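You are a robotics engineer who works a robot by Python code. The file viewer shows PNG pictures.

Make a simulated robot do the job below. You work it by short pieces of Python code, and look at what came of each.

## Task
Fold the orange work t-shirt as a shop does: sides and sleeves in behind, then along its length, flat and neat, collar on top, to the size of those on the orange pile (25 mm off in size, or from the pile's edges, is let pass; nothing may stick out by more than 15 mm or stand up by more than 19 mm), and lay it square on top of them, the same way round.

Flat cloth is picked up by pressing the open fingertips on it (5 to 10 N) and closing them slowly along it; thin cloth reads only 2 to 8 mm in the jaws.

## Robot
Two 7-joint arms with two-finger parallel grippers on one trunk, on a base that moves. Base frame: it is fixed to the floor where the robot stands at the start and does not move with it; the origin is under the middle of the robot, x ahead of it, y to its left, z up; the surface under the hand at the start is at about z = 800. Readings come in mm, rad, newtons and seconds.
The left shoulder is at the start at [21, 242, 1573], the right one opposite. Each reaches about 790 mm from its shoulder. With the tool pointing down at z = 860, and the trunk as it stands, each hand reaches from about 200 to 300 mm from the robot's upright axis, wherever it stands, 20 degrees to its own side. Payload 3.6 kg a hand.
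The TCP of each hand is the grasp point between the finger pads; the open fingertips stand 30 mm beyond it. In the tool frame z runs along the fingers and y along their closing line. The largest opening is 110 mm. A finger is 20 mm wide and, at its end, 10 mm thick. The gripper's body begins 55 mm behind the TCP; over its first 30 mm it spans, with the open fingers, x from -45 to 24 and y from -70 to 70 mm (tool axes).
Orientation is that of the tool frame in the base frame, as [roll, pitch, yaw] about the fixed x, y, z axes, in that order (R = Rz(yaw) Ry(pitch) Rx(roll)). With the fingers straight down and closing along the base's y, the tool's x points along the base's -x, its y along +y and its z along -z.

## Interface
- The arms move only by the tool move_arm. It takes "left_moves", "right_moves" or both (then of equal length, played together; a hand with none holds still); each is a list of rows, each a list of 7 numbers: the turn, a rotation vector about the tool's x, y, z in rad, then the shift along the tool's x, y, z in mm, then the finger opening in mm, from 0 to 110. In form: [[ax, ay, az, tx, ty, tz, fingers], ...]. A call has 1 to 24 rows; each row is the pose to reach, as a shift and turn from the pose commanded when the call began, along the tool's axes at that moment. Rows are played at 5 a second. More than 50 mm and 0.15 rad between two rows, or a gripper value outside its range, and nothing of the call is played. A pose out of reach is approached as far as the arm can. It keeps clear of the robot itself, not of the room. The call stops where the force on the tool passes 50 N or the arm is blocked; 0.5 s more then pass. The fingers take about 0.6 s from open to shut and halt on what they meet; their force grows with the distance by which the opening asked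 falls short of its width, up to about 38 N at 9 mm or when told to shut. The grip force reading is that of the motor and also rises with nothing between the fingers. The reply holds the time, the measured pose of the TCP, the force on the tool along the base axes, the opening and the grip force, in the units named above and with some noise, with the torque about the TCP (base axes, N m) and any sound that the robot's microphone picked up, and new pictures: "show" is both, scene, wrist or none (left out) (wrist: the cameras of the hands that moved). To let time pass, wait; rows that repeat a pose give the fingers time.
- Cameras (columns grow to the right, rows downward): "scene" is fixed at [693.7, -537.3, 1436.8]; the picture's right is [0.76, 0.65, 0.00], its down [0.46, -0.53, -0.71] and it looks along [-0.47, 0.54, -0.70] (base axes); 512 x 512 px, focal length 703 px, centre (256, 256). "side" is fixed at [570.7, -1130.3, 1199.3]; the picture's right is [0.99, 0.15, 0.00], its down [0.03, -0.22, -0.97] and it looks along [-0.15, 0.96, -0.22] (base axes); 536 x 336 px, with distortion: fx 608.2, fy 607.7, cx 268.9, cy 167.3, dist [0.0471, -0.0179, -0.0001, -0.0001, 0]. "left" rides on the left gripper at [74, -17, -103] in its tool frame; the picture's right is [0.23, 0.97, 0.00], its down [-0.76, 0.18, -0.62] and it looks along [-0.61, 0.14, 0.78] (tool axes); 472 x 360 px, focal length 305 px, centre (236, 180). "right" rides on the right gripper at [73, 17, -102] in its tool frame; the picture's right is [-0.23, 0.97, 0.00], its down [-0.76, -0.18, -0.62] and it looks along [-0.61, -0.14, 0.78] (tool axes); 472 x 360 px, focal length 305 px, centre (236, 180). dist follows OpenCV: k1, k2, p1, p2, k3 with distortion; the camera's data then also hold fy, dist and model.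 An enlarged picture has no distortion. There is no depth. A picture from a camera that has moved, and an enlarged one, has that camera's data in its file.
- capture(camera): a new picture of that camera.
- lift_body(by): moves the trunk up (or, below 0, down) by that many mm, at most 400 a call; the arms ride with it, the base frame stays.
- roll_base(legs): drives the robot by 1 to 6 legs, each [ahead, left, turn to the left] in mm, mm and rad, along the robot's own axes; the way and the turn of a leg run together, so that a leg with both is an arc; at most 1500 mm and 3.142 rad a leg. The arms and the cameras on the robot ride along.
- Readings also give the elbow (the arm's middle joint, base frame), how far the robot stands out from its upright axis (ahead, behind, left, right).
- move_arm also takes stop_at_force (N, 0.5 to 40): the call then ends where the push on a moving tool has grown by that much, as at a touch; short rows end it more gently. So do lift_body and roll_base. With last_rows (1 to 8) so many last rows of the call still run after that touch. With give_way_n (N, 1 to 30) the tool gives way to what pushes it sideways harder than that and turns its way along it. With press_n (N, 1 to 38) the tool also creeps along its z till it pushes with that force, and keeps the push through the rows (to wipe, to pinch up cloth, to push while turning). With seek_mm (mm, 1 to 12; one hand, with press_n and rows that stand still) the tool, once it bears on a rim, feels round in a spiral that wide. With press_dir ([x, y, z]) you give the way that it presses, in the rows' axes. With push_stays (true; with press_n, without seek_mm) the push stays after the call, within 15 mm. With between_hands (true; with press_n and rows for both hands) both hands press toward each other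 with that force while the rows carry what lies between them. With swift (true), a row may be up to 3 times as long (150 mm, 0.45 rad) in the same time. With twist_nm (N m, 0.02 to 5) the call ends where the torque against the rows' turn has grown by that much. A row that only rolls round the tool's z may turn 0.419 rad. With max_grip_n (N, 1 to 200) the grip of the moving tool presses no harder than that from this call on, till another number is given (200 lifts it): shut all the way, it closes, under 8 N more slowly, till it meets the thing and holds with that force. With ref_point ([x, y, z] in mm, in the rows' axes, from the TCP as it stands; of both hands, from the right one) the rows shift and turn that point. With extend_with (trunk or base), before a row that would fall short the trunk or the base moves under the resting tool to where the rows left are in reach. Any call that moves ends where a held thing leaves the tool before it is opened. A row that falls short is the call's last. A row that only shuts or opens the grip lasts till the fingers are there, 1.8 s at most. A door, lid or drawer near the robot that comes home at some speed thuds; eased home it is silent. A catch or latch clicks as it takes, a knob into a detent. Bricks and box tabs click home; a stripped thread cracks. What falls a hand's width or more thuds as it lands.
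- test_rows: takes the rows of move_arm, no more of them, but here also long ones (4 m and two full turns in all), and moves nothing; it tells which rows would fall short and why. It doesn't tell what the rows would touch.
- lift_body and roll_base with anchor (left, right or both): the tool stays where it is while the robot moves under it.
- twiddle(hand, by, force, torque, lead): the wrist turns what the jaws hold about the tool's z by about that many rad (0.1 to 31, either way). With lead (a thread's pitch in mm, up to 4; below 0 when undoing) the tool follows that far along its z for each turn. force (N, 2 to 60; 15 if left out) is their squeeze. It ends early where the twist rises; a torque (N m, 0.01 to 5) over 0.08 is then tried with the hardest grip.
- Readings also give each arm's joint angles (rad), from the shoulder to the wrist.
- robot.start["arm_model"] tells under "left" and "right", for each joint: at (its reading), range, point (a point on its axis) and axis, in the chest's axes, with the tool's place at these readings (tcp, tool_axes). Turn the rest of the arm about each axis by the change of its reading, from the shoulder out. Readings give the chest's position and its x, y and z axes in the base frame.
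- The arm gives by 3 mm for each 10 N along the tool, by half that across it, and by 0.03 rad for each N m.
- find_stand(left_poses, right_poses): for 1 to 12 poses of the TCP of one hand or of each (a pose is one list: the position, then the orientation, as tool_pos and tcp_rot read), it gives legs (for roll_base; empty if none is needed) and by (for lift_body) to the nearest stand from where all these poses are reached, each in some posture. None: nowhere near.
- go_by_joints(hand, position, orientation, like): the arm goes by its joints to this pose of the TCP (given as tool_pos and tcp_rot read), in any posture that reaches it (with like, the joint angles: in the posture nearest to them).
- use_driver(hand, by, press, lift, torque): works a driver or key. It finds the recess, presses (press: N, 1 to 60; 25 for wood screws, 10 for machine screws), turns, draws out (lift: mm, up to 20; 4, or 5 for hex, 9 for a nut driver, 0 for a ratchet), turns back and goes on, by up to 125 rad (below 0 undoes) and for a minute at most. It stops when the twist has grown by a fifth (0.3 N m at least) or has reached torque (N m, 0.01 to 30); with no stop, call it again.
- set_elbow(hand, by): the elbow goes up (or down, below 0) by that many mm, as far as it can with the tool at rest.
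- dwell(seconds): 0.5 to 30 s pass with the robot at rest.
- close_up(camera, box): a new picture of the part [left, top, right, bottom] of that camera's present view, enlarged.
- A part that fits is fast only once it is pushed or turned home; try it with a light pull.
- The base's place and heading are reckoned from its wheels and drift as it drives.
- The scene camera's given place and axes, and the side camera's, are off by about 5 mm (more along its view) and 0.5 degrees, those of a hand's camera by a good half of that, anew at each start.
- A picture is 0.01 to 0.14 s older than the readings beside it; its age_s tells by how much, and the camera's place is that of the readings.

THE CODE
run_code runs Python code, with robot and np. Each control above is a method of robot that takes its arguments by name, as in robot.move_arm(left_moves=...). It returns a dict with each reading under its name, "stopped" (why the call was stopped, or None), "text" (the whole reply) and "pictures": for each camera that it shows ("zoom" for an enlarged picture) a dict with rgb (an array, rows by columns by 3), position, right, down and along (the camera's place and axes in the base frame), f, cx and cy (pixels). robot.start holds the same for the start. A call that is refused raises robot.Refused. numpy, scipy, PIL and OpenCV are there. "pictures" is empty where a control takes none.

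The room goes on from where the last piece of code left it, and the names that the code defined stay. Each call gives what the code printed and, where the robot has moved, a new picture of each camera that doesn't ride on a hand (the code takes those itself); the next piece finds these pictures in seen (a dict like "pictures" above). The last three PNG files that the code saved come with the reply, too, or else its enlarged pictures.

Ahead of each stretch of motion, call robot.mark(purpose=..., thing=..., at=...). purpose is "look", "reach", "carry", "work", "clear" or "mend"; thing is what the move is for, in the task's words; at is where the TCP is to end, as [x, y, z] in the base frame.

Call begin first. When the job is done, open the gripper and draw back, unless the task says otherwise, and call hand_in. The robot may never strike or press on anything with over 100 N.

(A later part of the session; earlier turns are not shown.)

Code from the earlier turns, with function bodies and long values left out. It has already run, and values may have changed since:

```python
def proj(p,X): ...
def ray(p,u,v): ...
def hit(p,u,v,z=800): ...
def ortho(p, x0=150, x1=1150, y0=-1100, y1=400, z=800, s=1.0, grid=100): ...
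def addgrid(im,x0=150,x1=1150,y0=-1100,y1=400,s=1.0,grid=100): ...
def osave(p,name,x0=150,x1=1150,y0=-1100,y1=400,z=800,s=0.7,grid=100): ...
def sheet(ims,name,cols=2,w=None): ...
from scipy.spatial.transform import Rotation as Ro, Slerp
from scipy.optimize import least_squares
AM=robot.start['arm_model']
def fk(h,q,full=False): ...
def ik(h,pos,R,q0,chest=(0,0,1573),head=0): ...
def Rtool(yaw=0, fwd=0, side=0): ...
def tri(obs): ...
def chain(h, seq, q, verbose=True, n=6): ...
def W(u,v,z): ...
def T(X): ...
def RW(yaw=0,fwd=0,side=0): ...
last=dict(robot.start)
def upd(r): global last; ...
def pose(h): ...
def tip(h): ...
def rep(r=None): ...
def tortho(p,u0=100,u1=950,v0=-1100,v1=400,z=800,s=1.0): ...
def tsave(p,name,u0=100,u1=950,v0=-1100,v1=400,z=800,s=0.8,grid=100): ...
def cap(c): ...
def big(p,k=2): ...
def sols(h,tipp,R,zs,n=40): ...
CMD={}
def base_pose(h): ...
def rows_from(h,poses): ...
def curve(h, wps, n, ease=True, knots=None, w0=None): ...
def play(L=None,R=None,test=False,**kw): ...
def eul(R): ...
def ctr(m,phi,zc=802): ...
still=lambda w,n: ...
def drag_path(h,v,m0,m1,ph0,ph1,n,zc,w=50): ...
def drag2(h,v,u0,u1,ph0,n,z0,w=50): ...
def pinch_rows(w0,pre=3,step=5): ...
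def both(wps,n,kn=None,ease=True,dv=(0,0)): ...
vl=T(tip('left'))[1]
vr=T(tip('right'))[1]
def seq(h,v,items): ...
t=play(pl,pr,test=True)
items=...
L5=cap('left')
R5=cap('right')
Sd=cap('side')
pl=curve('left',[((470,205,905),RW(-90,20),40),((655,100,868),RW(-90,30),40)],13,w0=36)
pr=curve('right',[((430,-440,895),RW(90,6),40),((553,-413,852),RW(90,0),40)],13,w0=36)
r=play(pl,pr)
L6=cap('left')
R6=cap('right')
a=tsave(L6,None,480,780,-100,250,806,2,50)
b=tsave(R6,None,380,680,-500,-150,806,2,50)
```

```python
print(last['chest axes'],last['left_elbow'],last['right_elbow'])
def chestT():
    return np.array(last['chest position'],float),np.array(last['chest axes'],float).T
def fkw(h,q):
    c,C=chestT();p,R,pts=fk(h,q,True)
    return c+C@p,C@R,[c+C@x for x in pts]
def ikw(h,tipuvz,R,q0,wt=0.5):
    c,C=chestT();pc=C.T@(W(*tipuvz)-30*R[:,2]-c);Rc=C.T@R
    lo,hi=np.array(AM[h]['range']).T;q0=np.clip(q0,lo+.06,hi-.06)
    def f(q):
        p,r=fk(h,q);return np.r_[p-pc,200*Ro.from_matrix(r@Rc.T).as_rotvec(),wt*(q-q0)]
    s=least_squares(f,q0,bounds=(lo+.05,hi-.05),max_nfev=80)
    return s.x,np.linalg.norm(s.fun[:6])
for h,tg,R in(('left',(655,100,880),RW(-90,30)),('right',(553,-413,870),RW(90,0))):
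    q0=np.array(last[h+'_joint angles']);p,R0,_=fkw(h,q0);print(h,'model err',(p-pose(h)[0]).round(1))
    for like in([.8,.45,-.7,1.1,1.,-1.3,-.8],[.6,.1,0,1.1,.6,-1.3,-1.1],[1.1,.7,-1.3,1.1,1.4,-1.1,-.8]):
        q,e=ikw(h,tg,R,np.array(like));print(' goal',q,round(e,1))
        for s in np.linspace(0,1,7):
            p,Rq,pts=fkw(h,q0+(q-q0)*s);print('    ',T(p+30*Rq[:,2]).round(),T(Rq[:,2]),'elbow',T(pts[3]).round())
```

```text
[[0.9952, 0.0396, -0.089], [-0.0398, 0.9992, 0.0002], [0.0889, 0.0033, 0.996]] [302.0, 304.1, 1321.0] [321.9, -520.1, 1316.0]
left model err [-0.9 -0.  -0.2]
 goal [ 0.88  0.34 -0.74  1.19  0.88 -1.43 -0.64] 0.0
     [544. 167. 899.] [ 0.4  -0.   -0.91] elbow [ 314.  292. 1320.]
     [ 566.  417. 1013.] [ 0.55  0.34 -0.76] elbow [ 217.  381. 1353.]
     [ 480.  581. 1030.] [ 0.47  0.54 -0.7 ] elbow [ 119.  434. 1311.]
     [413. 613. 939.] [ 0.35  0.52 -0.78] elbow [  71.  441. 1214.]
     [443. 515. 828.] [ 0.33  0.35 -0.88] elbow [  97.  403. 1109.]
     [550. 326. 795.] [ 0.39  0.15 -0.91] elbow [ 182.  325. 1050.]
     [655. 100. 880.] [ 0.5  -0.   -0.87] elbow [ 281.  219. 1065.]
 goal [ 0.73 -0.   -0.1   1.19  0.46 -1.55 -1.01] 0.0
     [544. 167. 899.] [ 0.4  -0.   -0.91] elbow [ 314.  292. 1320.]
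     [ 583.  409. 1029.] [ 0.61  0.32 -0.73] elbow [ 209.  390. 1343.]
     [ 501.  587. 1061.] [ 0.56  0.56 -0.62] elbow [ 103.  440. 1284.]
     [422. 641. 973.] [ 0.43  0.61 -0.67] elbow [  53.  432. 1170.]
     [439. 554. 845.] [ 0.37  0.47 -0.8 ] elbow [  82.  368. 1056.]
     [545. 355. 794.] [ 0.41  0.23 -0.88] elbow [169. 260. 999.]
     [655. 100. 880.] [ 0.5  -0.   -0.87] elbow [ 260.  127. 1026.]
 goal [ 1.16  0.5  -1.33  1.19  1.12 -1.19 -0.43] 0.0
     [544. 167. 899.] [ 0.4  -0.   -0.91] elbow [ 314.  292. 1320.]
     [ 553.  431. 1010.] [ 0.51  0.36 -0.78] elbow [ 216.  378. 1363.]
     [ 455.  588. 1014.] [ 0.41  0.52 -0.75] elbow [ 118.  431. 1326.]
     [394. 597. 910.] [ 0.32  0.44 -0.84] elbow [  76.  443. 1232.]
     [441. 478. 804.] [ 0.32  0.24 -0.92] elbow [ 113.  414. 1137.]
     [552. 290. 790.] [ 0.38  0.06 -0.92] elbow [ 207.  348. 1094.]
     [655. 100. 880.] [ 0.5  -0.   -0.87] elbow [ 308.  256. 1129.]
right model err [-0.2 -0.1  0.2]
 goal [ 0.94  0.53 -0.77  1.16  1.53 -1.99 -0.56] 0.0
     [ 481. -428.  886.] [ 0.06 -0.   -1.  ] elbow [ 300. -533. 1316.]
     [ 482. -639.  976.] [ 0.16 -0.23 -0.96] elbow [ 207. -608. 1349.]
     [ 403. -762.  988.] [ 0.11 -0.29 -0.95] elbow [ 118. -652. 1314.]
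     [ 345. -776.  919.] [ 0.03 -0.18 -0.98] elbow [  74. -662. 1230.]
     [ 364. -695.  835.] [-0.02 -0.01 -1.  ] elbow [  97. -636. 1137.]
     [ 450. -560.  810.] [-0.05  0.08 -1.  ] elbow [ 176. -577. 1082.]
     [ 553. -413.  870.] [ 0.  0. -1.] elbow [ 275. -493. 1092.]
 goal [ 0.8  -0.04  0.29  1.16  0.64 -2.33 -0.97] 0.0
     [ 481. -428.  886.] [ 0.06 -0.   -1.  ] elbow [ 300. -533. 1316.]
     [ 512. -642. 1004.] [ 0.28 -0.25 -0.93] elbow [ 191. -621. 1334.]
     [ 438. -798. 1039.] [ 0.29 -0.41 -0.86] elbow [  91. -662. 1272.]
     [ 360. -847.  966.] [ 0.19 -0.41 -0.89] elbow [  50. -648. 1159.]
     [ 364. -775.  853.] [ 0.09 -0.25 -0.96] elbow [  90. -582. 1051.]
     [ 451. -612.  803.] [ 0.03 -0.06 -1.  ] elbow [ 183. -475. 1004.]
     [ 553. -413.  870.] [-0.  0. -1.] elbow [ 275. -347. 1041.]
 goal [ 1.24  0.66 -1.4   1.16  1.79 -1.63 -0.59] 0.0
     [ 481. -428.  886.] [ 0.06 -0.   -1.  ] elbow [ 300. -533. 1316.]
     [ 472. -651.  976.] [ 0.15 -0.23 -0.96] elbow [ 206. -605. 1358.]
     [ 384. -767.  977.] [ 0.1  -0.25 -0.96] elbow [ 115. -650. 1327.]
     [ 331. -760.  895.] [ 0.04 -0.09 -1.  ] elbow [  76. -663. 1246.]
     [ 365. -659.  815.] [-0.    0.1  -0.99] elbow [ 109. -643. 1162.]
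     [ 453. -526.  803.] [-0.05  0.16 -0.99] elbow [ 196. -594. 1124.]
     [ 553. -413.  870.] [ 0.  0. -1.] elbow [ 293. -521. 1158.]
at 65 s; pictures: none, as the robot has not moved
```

```python
CMD.clear()
robot.mark(purpose='mend',thing='arms: bring the elbows down to reach the far sleeve tip and hem corner',at=[float(x) for x in W(640,105,945)])
def gbj(h,tg,R,like):
    q,e=ikw(h,tg,R,np.array(like));print(h,q,e)
    r=upd(robot.go_by_joints(hand=h,position=[float(x) for x in W(*tg)-30*R[:,2]],orientation=eul(R),like=[float(x) for x in q]))
    CMD.pop(h,None);return r
for h,tg,R,like in(('left',(645,105,920),RW(-90,30),[.75,.1,-.2,1.1,.6,-1.4,-1.]),('right',(545,-415,910),RW(90,0),[.8,.25,-.25,1.1,1.,-2.,-.8])):
    try:
        r=gbj(h,tg,R,like);rep(r)
    except robot.Refused as e: print('refused',e)
```

```text
left [ 0.73  0.06 -0.17  1.34  0.61 -1.74 -0.89] 0.0009248617620698764
stopped: None clock 70.5
left tip(uvz) [645.1 104.7 920.3] z [ 0.5  -0.   -0.87] y [ 0.87 -0.01  0.5 ] F [0.4, -0.3, -0.4] w 38.9 gf 0.0 q [ 0.73  0.07 -0.18  1.35  0.62 -1.74 -0.88]
right tip(uvz) [ 481.9 -427.6  885.2] z [ 0.06 -0.   -1.  ] y [-1.   -0.   -0.06] F [-0.6, 0.0, 0.2] w 39.5 gf 0.1 q [-1.16  2.48  0.51  1.65  2.   -0.79 -0.61]
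base [6.2, -110.8, 0.04] [   1.7 -111.     0. ] chest [36.5, -108.2, 1260.9]
right [ 0.79  0.28 -0.19  1.29  1.39 -2.55 -0.45] 0.003849896698338658
stopped: None clock 74.8
left tip(uvz) [645.1 104.8 919.8] z [ 0.5  -0.   -0.87] y [ 0.87 -0.    0.5 ] F [0.8, -0.1, -0.6] w 38.9 gf 0.0 q [ 0.73  0.07 -0.18  1.34  0.62 -1.74 -0.88]
right tip(uvz) [ 545.6 -414.4  909.3] z [-0.  0. -1.] y [-1.  0.  0.] F [-0.4, 0.0, 0.4] w 39.5 gf 0.0 q [ 0.8   0.29 -0.2   1.29  1.39 -2.53 -0.44]
base [6.2, -110.8, 0.04] [   1.7 -111.     0. ] chest [36.5, -108.1, 1261.4]
at 75 s; pictures: scene, side
```

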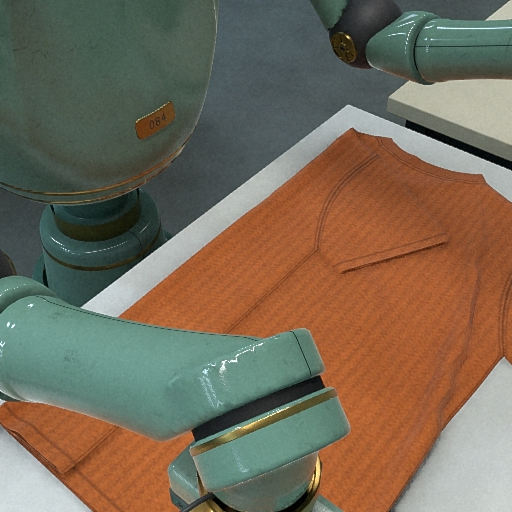

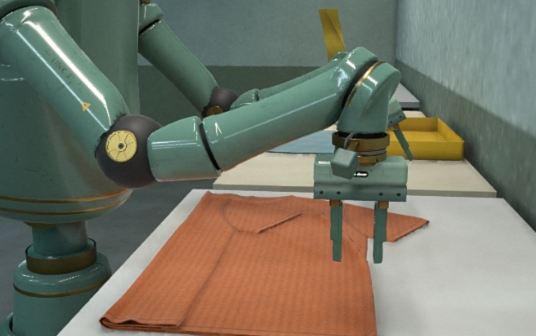

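```python
robot.mark(purpose='reach',thing='orange work t-shirt: far sleeve tip and far hem corner',at=[float(x) for x in W(657,92,844)])
pl=curve('left',[((670,92,822),RW(-90,30),40)],7);pr=curve('right',[((556,-408,806),RW(90,0),40)],7)
r=play(pl,pr)
r=upd(robot.move_arm(left_moves=still(40,4),right_moves=still(40,4),press_n=4,push_stays=True));rep(r)
L7=cap('left');R7=cap('right')
CMD.clear()
tl=T(tip('left'));tr=T(tip('right'))
pl=[]
for s in np.linspace(0,1,12)[1:]:
    ph=30*(1-s);pl.append((W(tl[0]+(585-tl[0])*s,92,802.5+(tl[2]-802.5)*np.sin(np.radians(ph))/0.5),RW(-90,ph),40))
pl+= [pl[-1]]
robot.mark(purpose='work',thing='orange work t-shirt: draw in and pinch the far sleeve tip and hem corner',at=[float(x) for x in W(585,92,832)])
r=upd(robot.move_arm(left_moves=rows_from('left',pl),right_moves=still(40,len(pl)),press_n=5,push_stays=True));rep(r)
L8=cap('left');R8=cap('right')
sheet([big(L7,1.5),big(R7,1.5),big(L8,1.5),big(R8,1.5)],'a.png')
```

```text
stopped: None clock 77.8
left tip(uvz) [672.5  92.9 817.8] z [ 0.5   0.   -0.87] y [0.87 0.   0.5 ] F [0.5, -0.2, 0.5] w 38.9 gf 0.0 q [ 0.82  0.06 -0.32  0.85  0.47 -1.21 -1.  ]
right tip(uvz) [ 555.6 -408.9  802.2] z [-0.  0. -1.] y [-1.  0.  0.] F [-0.1, 1.0, 4.8] w 39.5 gf 0.1 q [ 0.79  0.28 -0.35  0.95  1.05 -1.92 -0.84]
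base [6.2, -110.8, 0.04] [   1.7 -111.     0. ] chest [35.9, -107.8, 1261.5]
  > left joints allow a turn about the tool's z of: [2.269, -4.712]
  > right joints allow a turn about the tool's z of: [4.712, -2.269]
stopped: None clock 80.5
left tip(uvz) [587.6  91.6 803.1] z [ 0.   -0.01 -1.  ] y [ 1.   -0.01  0.  ] F [0.9, -0.6, 4.6] w 38.9 gf 0.4 q [ 0.93 -0.01 -0.17  0.66  0.69 -1.8  -0.9 ]
right tip(uvz) [ 555.6 -408.9  802.1] z [-0.  0. -1.] y [-1.  0.  0.] F [-0.2, 0.8, 5.3] w 39.5 gf 0.0 q [ 0.79  0.28 -0.35  0.94  1.05 -1.92 -0.84]
base [6.2, -110.8, 0.04] [   1.7 -111.     0. ] chest [35.7, -108.0, 1261.4]
  > left joints allow a turn about the tool's z of: [2.269, -4.189]
  > right joints allow a turn about the tool's z of: [4.712, -2.269]
at 81 s; pictures: scene, side, a.png
```

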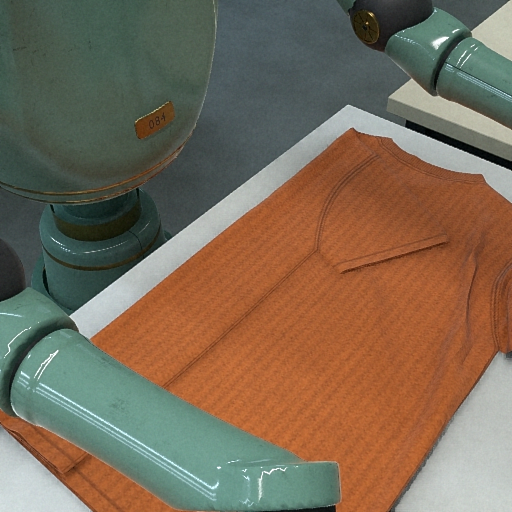

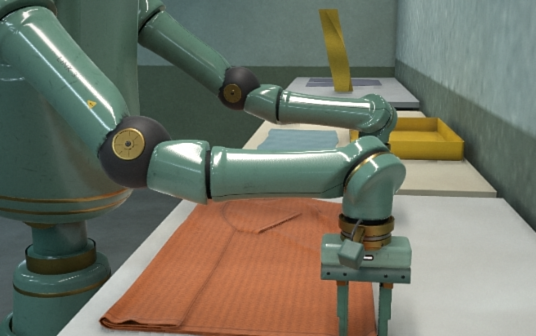

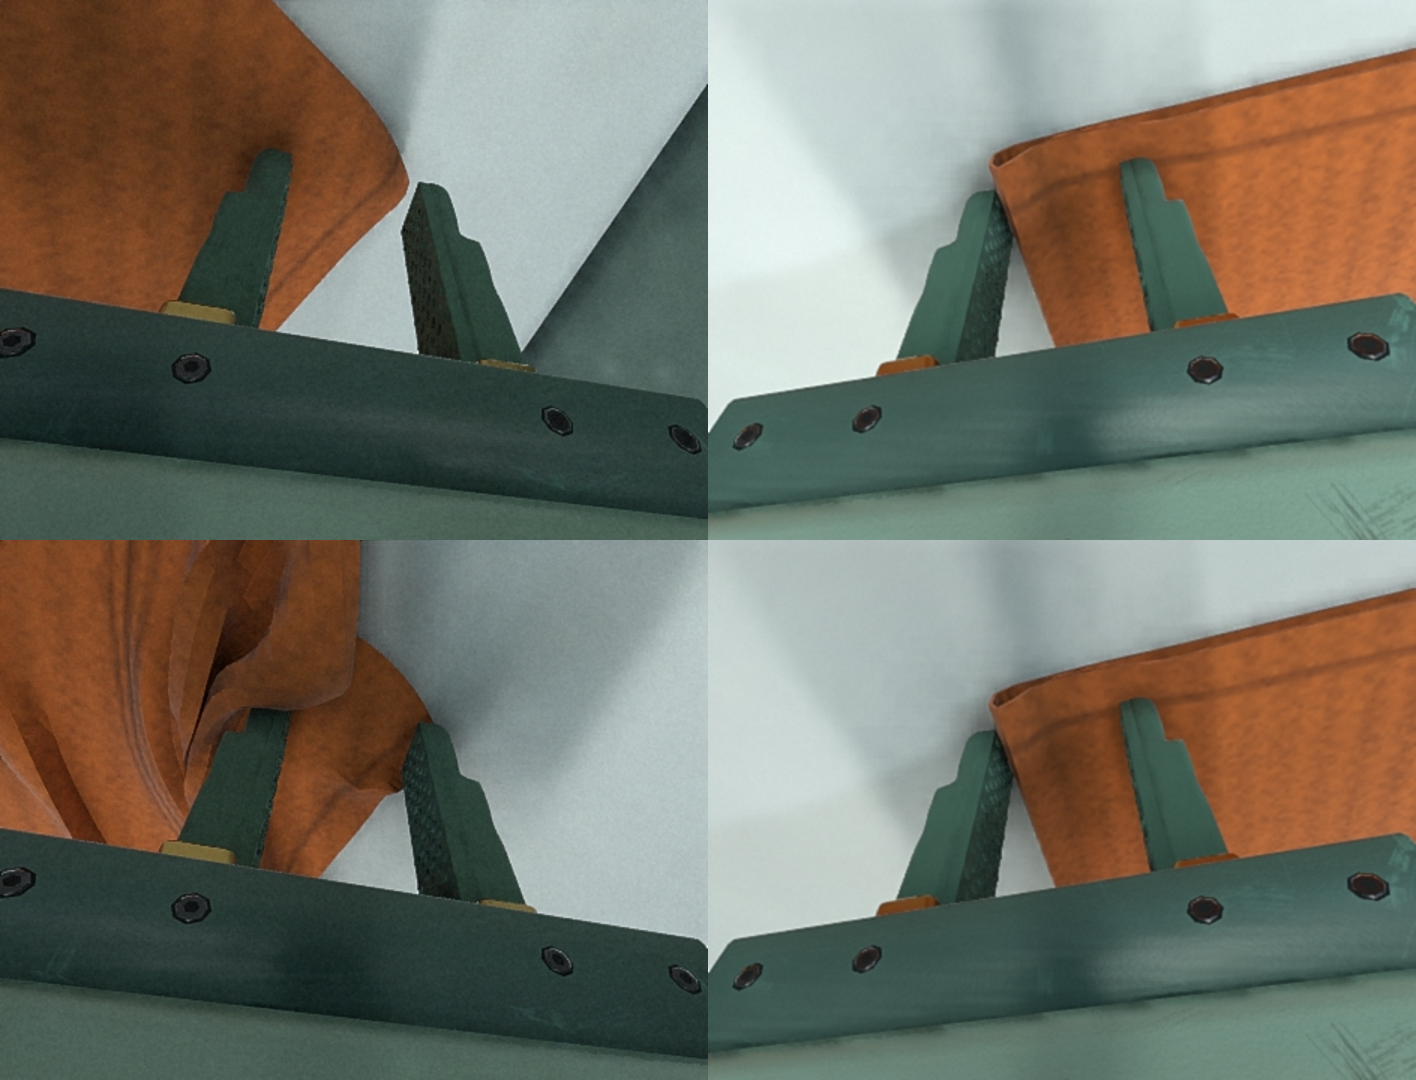

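```python
CMD.clear()
def pr_(ws): return [[0,0,0,0,0,0,float(w)] for w in ws]
ws=[40,40,32,24,16,8,0,0]
r=upd(robot.move_arm(left_moves=pr_(ws),right_moves=pr_(ws),press_n=7));rep(r)
L5=cap('left');R5=cap('right')
z1=robot.close_up(camera='left',box=[150,30,330,167])['pictures']['zoom']
z2=robot.close_up(camera='right',box=[150,40,330,177])['pictures']['zoom']
sheet([big(L5,1.5),big(R5,1.5),big(z1,1.5),big(z2,1.5)],'a.png')
```

```text
stopped: None clock 84.1
left tip(uvz) [587.6  91.3 803.1] z [ 0.01 -0.   -1.  ] y [ 1.   -0.01  0.01] F [-0.2, -0.1, 6.2] w 3.4 gf 27.9 q [ 0.93 -0.02 -0.17  0.65  0.68 -1.8  -0.9 ]
right tip(uvz) [ 555.3 -408.5  802. ] z [-0.01 -0.   -1.  ] y [-1.   -0.    0.01] F [-1.3, 0.1, 7.7] w 3.1 gf 29.5 q [ 0.8   0.27 -0.35  0.93  1.05 -1.92 -0.85]
base [6.2, -110.8, 0.04] [   1.7 -111.     0. ] chest [35.1, -107.9, 1261.4]
  > left joints allow a turn about the tool's z of: [2.094, -4.189]
  > right joints allow a turn about the tool's z of: [4.712, -2.094]
at 84 s; pictures: scene, side, a.png
```

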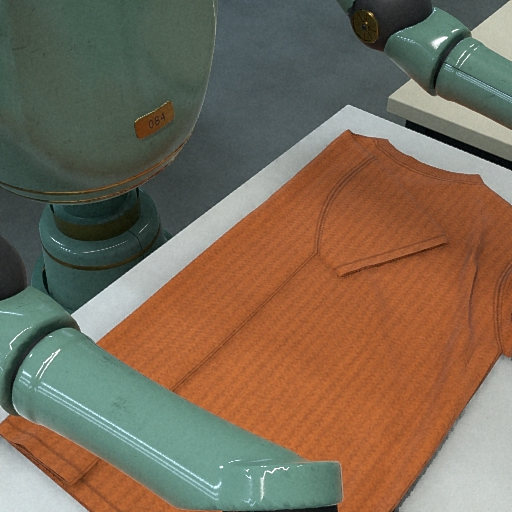

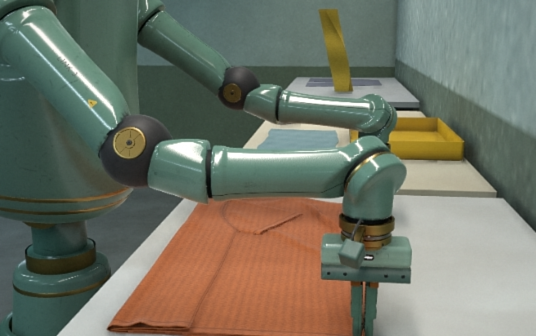

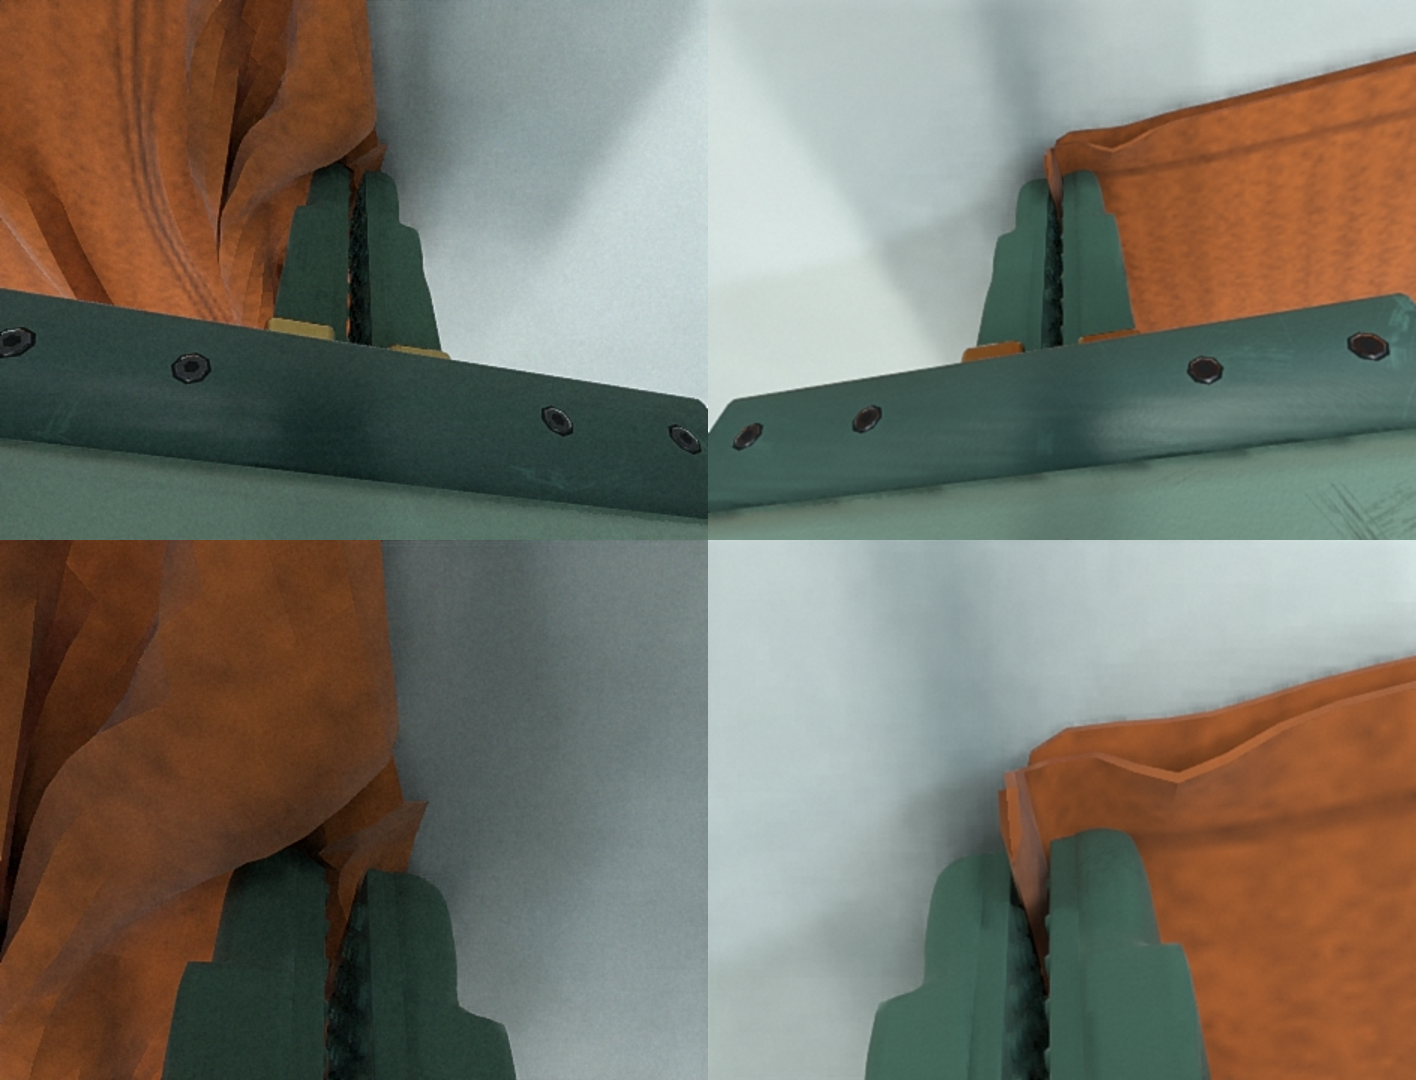

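```python
def fixedviews(name='b.png',z=805,u0=100,u1=700,v0=-500,v1=350,s=1.0,grid=50):
    global Sd,Sc
    Sd=cap('side');Sc=cap('scene')
    a=tsave(Sd,None,u0,u1,v0,v1,z,s,grid);b=tsave(Sc,None,u0,u1,v0,v1,z,s,grid)
    sheet([a,b],name,1)
def omask(im):
    im=im.astype(float);return (im[...,0]>1.35*im[...,2]+5)&(im[...,0]>1.2*im[...,1])
def edges(p,vs,z=805,u0=120,u1=800):
    im=tortho(p,u0,u1,-600,400,z,1.0);m=omask(im);out=[]
    for v in vs:
        c=int(400-v);col=m[:,c-2:c+3].mean(1)>0.5
        lab,n=__import__('scipy.ndimage').ndimage.label(col)
        idx=[np.where(lab==k+1)[0] for k in range(n)];idx=[i for i in idx if len(i)>25]
        out.append((v,(u1-idx[-1].max(),u1-idx[0].min()) if idx else None))
    return out
fixedviews()
vs=[220,150,100,0,-100,-200,-300,-380]
print([(v,tuple(int(x) for x in e) if e else None) for v,e in edges(Sd,vs)]);print([(v,tuple(int(x) for x in e) if e else None) for v,e in edges(Sc,vs)])
```

```text
[(220, (272, 501)), (150, (208, 538)), (100, (210, 535)), (0, (211, 611)), (-100, (213, 498)), (-200, (217, 502)), (-300, (219, 550)), (-380, (220, 550))]
[(220, (205, 493)), (150, (209, 524)), (100, (211, 546)), (0, (211, 590)), (-100, (212, 583)), (-200, (214, 584)), (-300, None), (-380, (331, 418))]
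at 84 s; pictures: b.png
```

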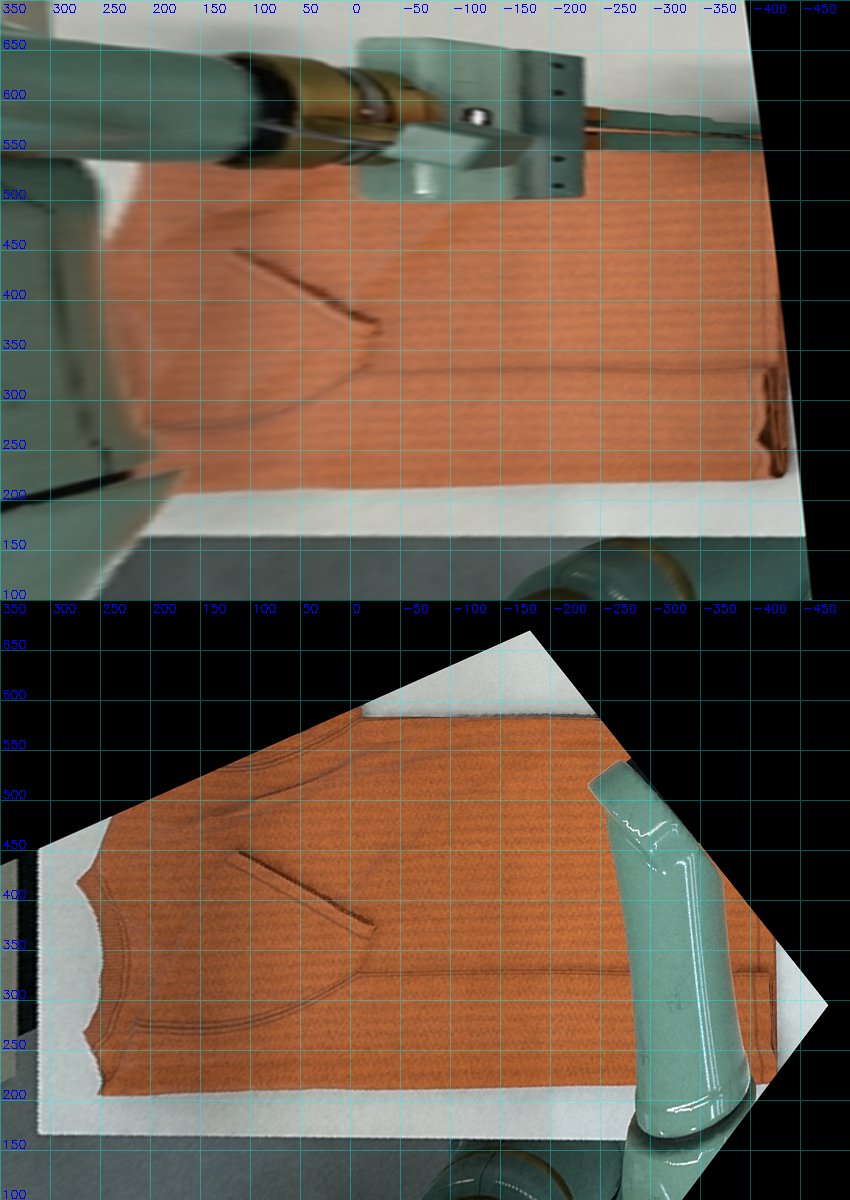

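```python
CMD.clear()
kn=[0.18,0.42,0.58,0.8,1.0]
wl=[((570,92,865),RW(-90,0),0),((520,92,950),RW(-90,0),0),((475,92,968),RW(-90,0),0),((400,91,932),RW(-90,5),0),((345,90,872),RW(-90,10),0)]
wr=[((545,-409,822),RW(90,0),0),((516,-411,848),RW(90,3),0),((495,-412,855),RW(90,8),0),((472,-413,845),RW(90,16),0),((457,-414,830),RW(90,22),0)]
pl=curve('left',wl,22,knots=kn);pr=curve('right',wr,22,knots=kn)
t=play(pl,pr,test=True)
if 'every row' in t['text']:
    robot.mark(purpose='work',thing='orange work t-shirt: fold the second side and sleeve in',at=[float(x) for x in W(305,90,848)])
    r=play(pl,pr);rep(r)
    fixedviews()
    L5=cap('left');R5=cap('right')
    sheet([big(L5,1.5),big(R5,1.5)],'a.png')
```

```text
every row is in reach
stopped: None clock 90.0
left tip(uvz) [345.1  89.9 869.7] z [ 0.16 -0.   -0.99] y [0.99 0.   0.16] F [0.3, -0.2, -0.2] w 3.4 gf 27.4 q [ 0.63  0.85 -1.07  2.25  1.37 -1.98  0.26]
right tip(uvz) [ 457.1 -414.   826.9] z [ 0.38 -0.   -0.93] y [-0.93  0.   -0.38] F [-0.4, 0.2, -0.3] w 2.9 gf 29.0 q [ 0.16  0.48 -0.19  1.88  0.92 -1.76 -0.72]
base [6.2, -110.8, 0.04] [   1.7 -111.     0. ] chest [36.5, -107.7, 1261.4]
  > left joints allow a turn about the tool's z of: [3.316, -2.793]
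  > right joints allow a turn about the tool's z of: [1.92, -2.618]
at 90 s; pictures: scene, side, b.png, a.png
```

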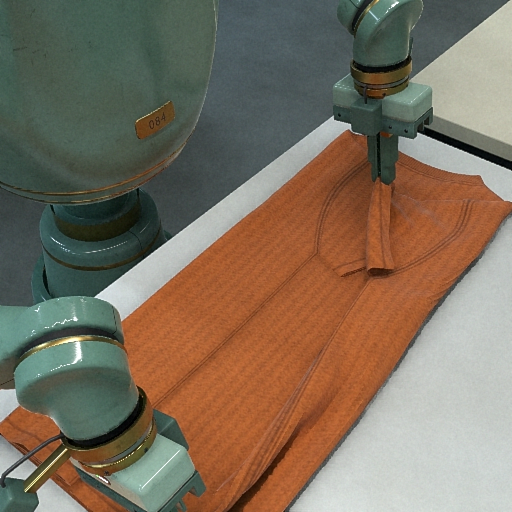

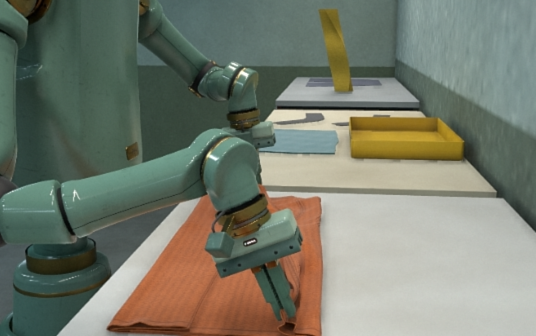

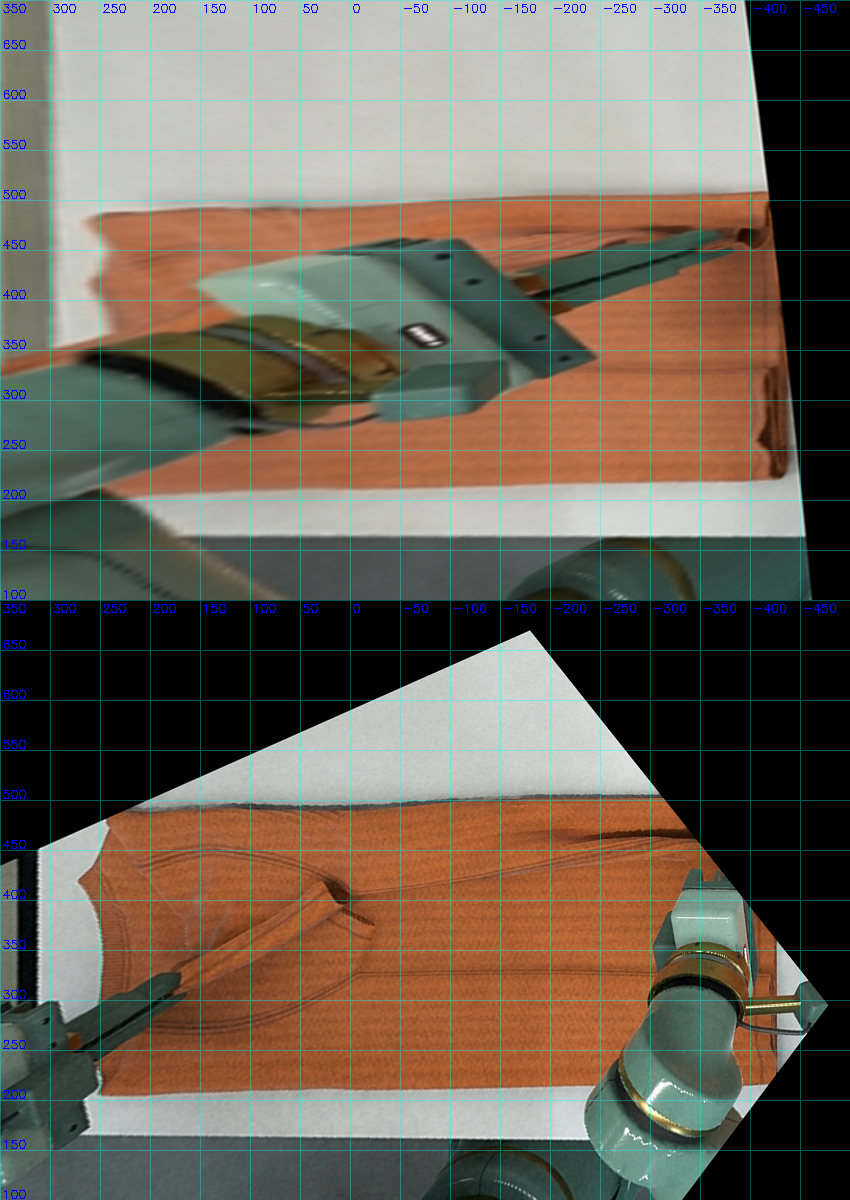

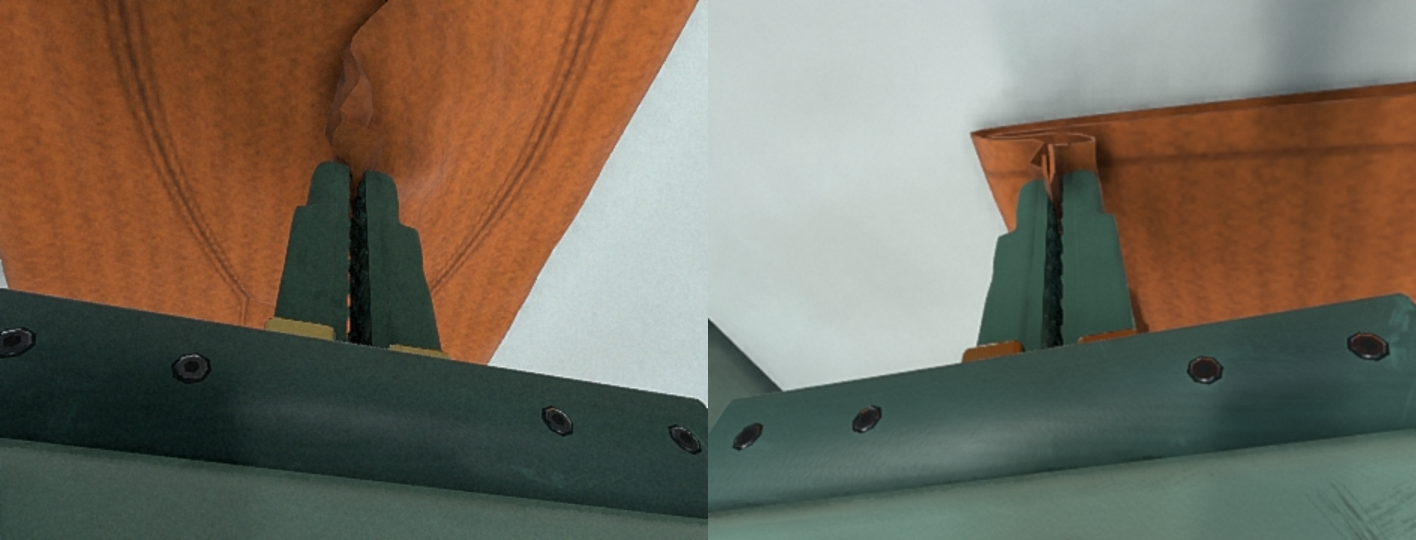

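```python
z2=robot.close_up(camera='right',box=[160,55,300,162])['pictures']['zoom']
z1=robot.close_up(camera='side',box=[250,280,340,336])['pictures']['zoom']
sheet([big(z2,1.6),big(z1,1.4)],'a.png')
def hitv(p,u,v,vv):
    d=T(ray(p,u,v));o=T(p['position']);return o+d*(vv-o[1])/d[1]
for px in[(972,133),(1095,140),(1045,148),(1032,165)]:
    print(hitv(R5,(px[0]-708)/1.5,px[1]/1.5,-431))
print([(v,tuple(int(x) for x in e) if e else None) for v,e in edges(Sc,[220,150,100,0,-100,-200,-280])])
```

```text
[ 496.64 -431.    809.15]
[ 444.02 -431.    820.85]
[ 459.42 -431.    824.61]
[ 458.93 -431.    835.47]
[(220, (205, 489)), (150, (208, 491)), (100, (210, 492)), (0, (211, 491)), (-100, (212, 498)), (-200, (214, 502)), (-280, (260, 502))]
at 90 s; pictures: a.png
```

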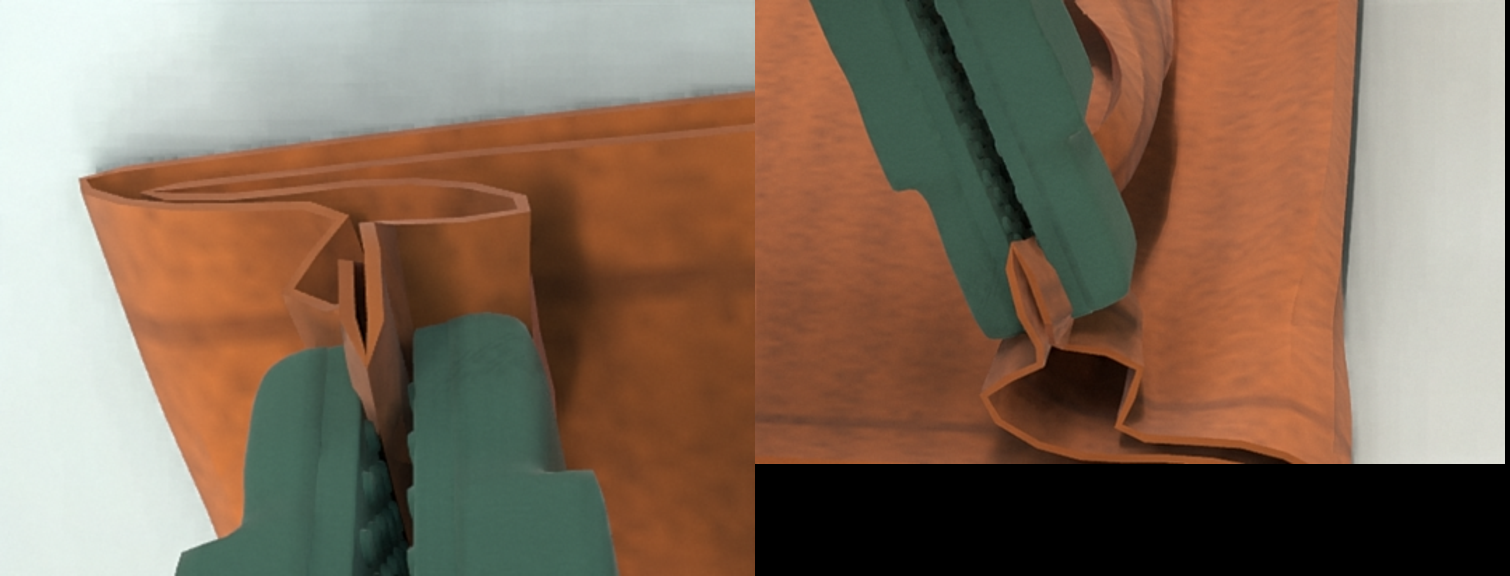

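```python
pl=curve('left',[((320,92,842),RW(-90,12),0),((302,93,824),RW(-90,14),0)],10,knots=[.55,1])
pr=curve('right',[((441,-417,823),RW(90,28),0),((428,-419,820),RW(90,32),0)],10,knots=[.55,1])
t=play(pl,pr,test=True)
if 'every row' in t['text']:
    r=play(pl,pr);rep(r)
    fixedviews()
    L5=cap('left');R5=cap('right')
    z2=robot.close_up(camera='right',box=[140,55,300,177])['pictures']['zoom']
    z1=robot.close_up(camera='side',box=[230,270,340,336])['pictures']['zoom']
    sheet([big(L5,1.5),big(R5,1.5),big(z2,1.5),big(z1,1.3)],'a.png')
    print([(v,tuple(int(x) for x in e) if e else None) for v,e in edges(Sc,[220,150,100,0,-100,-200,-280])])
    print([(v,tuple(int(x) for x in e) if e else None) for v,e in edges(Sd,[220,150,100,0,-100,-200,-300,-390])])
```

```text
every row is in reach
stopped: None clock 92.6
left tip(uvz) [301.3  91.8 821.5] z [ 0.23  0.   -0.97] y [0.97 0.01 0.23] F [0.7, -0.2, -0.4] w 3.4 gf 27.7 q [ 0.44  0.89 -1.14  2.29  1.   -1.8   0.24]
right tip(uvz) [ 427.9 -418.8  820.2] z [ 0.53  0.   -0.85] y [-0.85 -0.   -0.53] F [-0.3, 0.4, 0.0] w 2.9 gf 28.7 q [-0.08  0.51 -0.14  2.02  0.71 -1.43 -0.82]
base [6.2, -110.8, 0.04] [   1.7 -111.     0. ] chest [36.1, -107.9, 1261.5]
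  > left joints allow a turn about the tool's z of: [3.491, -3.665]
  > right joints allow a turn about the tool's z of: [1.571, -2.967]
[(220, (269, 478)), (150, (209, 475)), (100, (210, 475)), (0, (211, 476)), (-100, (212, 480)), (-200, (214, 487)), (-280, (215, 488))]
[(220, (233, 478)), (150, (290, 475)), (100, (282, 475)), (0, (372, 478)), (-100, (213, 483)), (-200, (376, 489)), (-300, (219, 491)), (-390, (219, 494))]
at 93 s; pictures: scene, side, b.png, a.png
```

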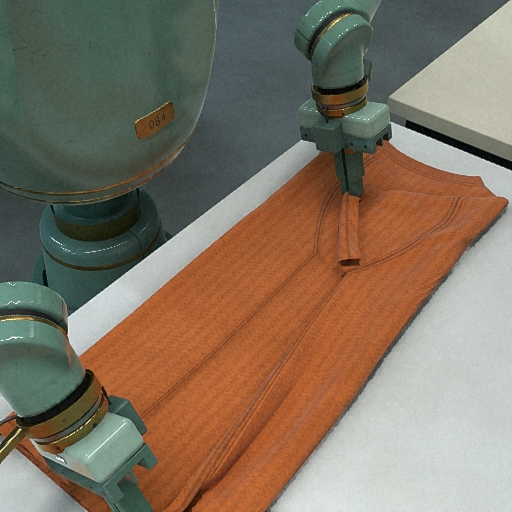

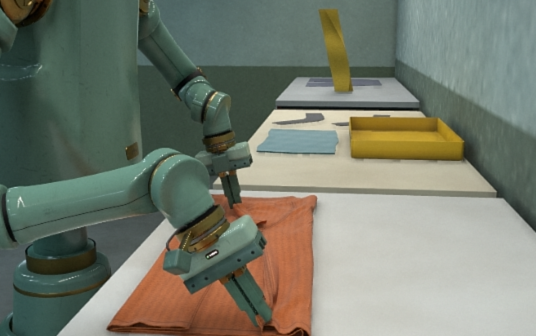

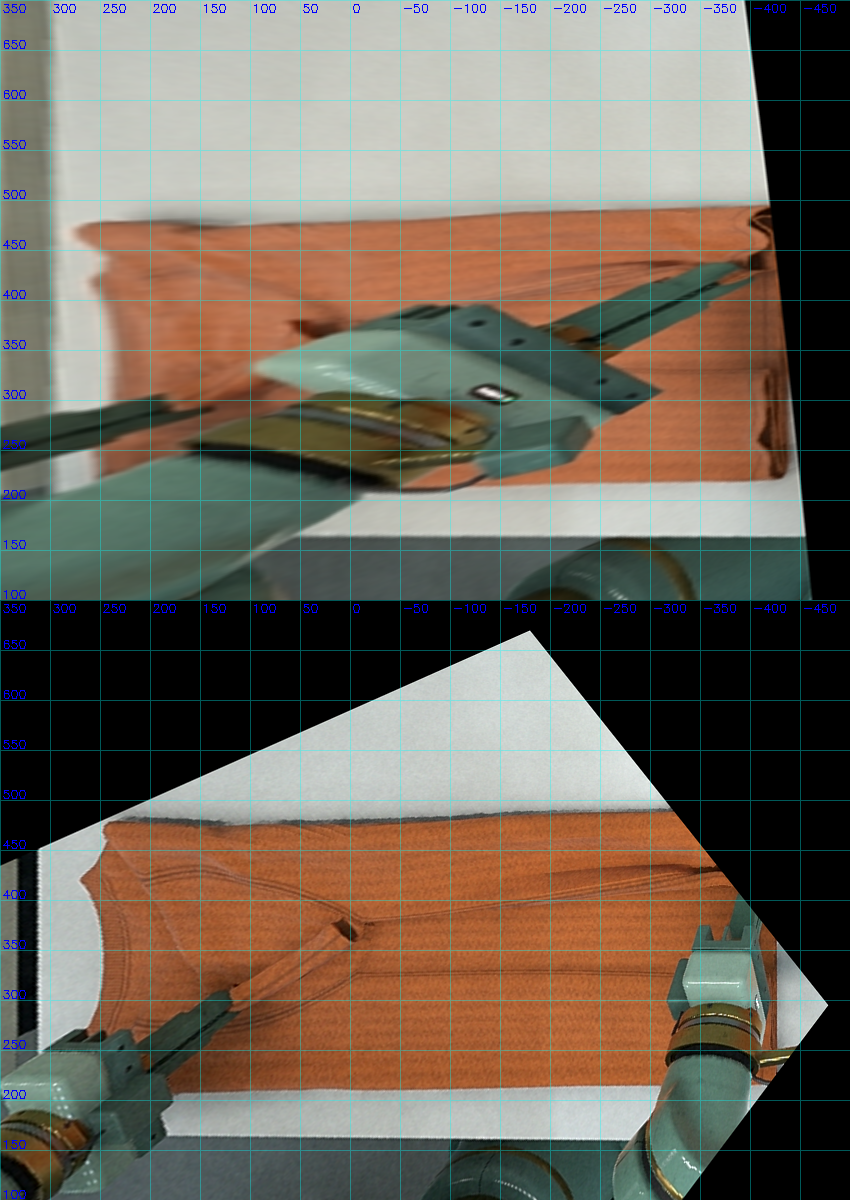

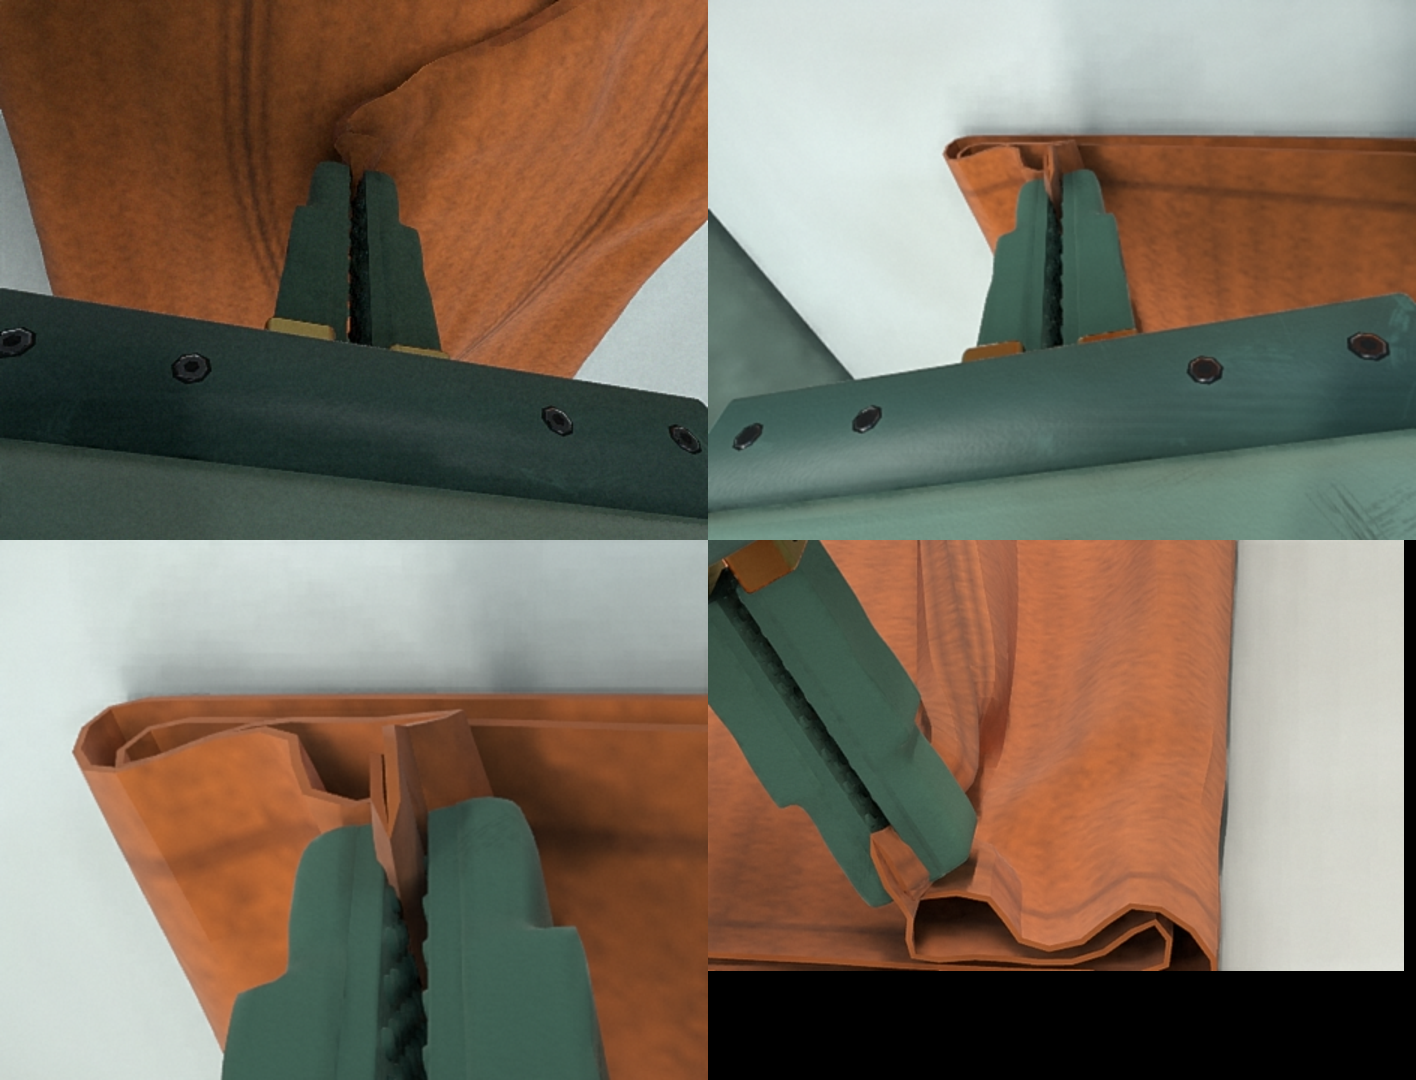

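```python
pl=[(W(u,v,z),RW(-90,ph),w) for u,v,z,ph,w in[(301,92,822,14,26),(295,92,823,14,26),(286,92,826,14,26),(278,92,834,14,28),(276,90,850,13,32),(286,84,872,11,38),(305,72,892,8,44)]]
pr=[(W(u,v,z),RW(90,ph),w) for u,v,z,ph,w in[(428,-419,822,32,26),(421,-419,823,31,26),(411,-419,825,29,26),(401,-419,832,26,28),(396,-421,848,22,32),(398,-425,872,17,38),(405,-430,895,11,44)]]
t=play(pl,pr,test=True)
if 'every row' in t['text']:
    robot.mark(purpose='clear',thing='orange work t-shirt: let go of the second side',at=[float(x) for x in W(301,72,922)])
    r=play(pl,pr);rep(r)
    fixedviews()
    L5=cap('left');R5=cap('right')
    z1=robot.close_up(camera='side',box=[100,200,340,336])['pictures']['zoom']
    z2=robot.close_up(camera='scene',box=[270,120,512,362])['pictures']['zoom']
    sheet([big(L5,1.5),big(R5,1.5),big(z2,1.1),big(z1,1.3)],'a.png')
```

```text
every row is in reach
stopped: None clock 94.7
left tip(uvz) [304.5  72.7 892.6] z [ 0.14 -0.   -0.99] y [ 0.99 -0.    0.14] F [0.3, 0.3, -0.2] w 44.3 gf 0.1 q [ 0.63  0.83 -1.09  2.4   1.48 -2.16  0.48]
right tip(uvz) [ 404.  -430.   894.8] z [ 0.19 -0.   -0.98] y [-0.98  0.   -0.19] F [-0.2, -0.2, 0.3] w 44.1 gf 0.0 q [ 0.21  0.62 -0.14  2.09  1.48 -2.32 -0.3 ]
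base [6.1, -110.7, 0.04] [   1.6 -110.9    0. ] chest [35.8, -107.9, 1260.7]
  > left joints allow a turn about the tool's z of: [3.491, -2.443]
  > right joints allow a turn about the tool's z of: [3.665, -2.618]
at 95 s; pictures: scene, side, b.png, a.png
```

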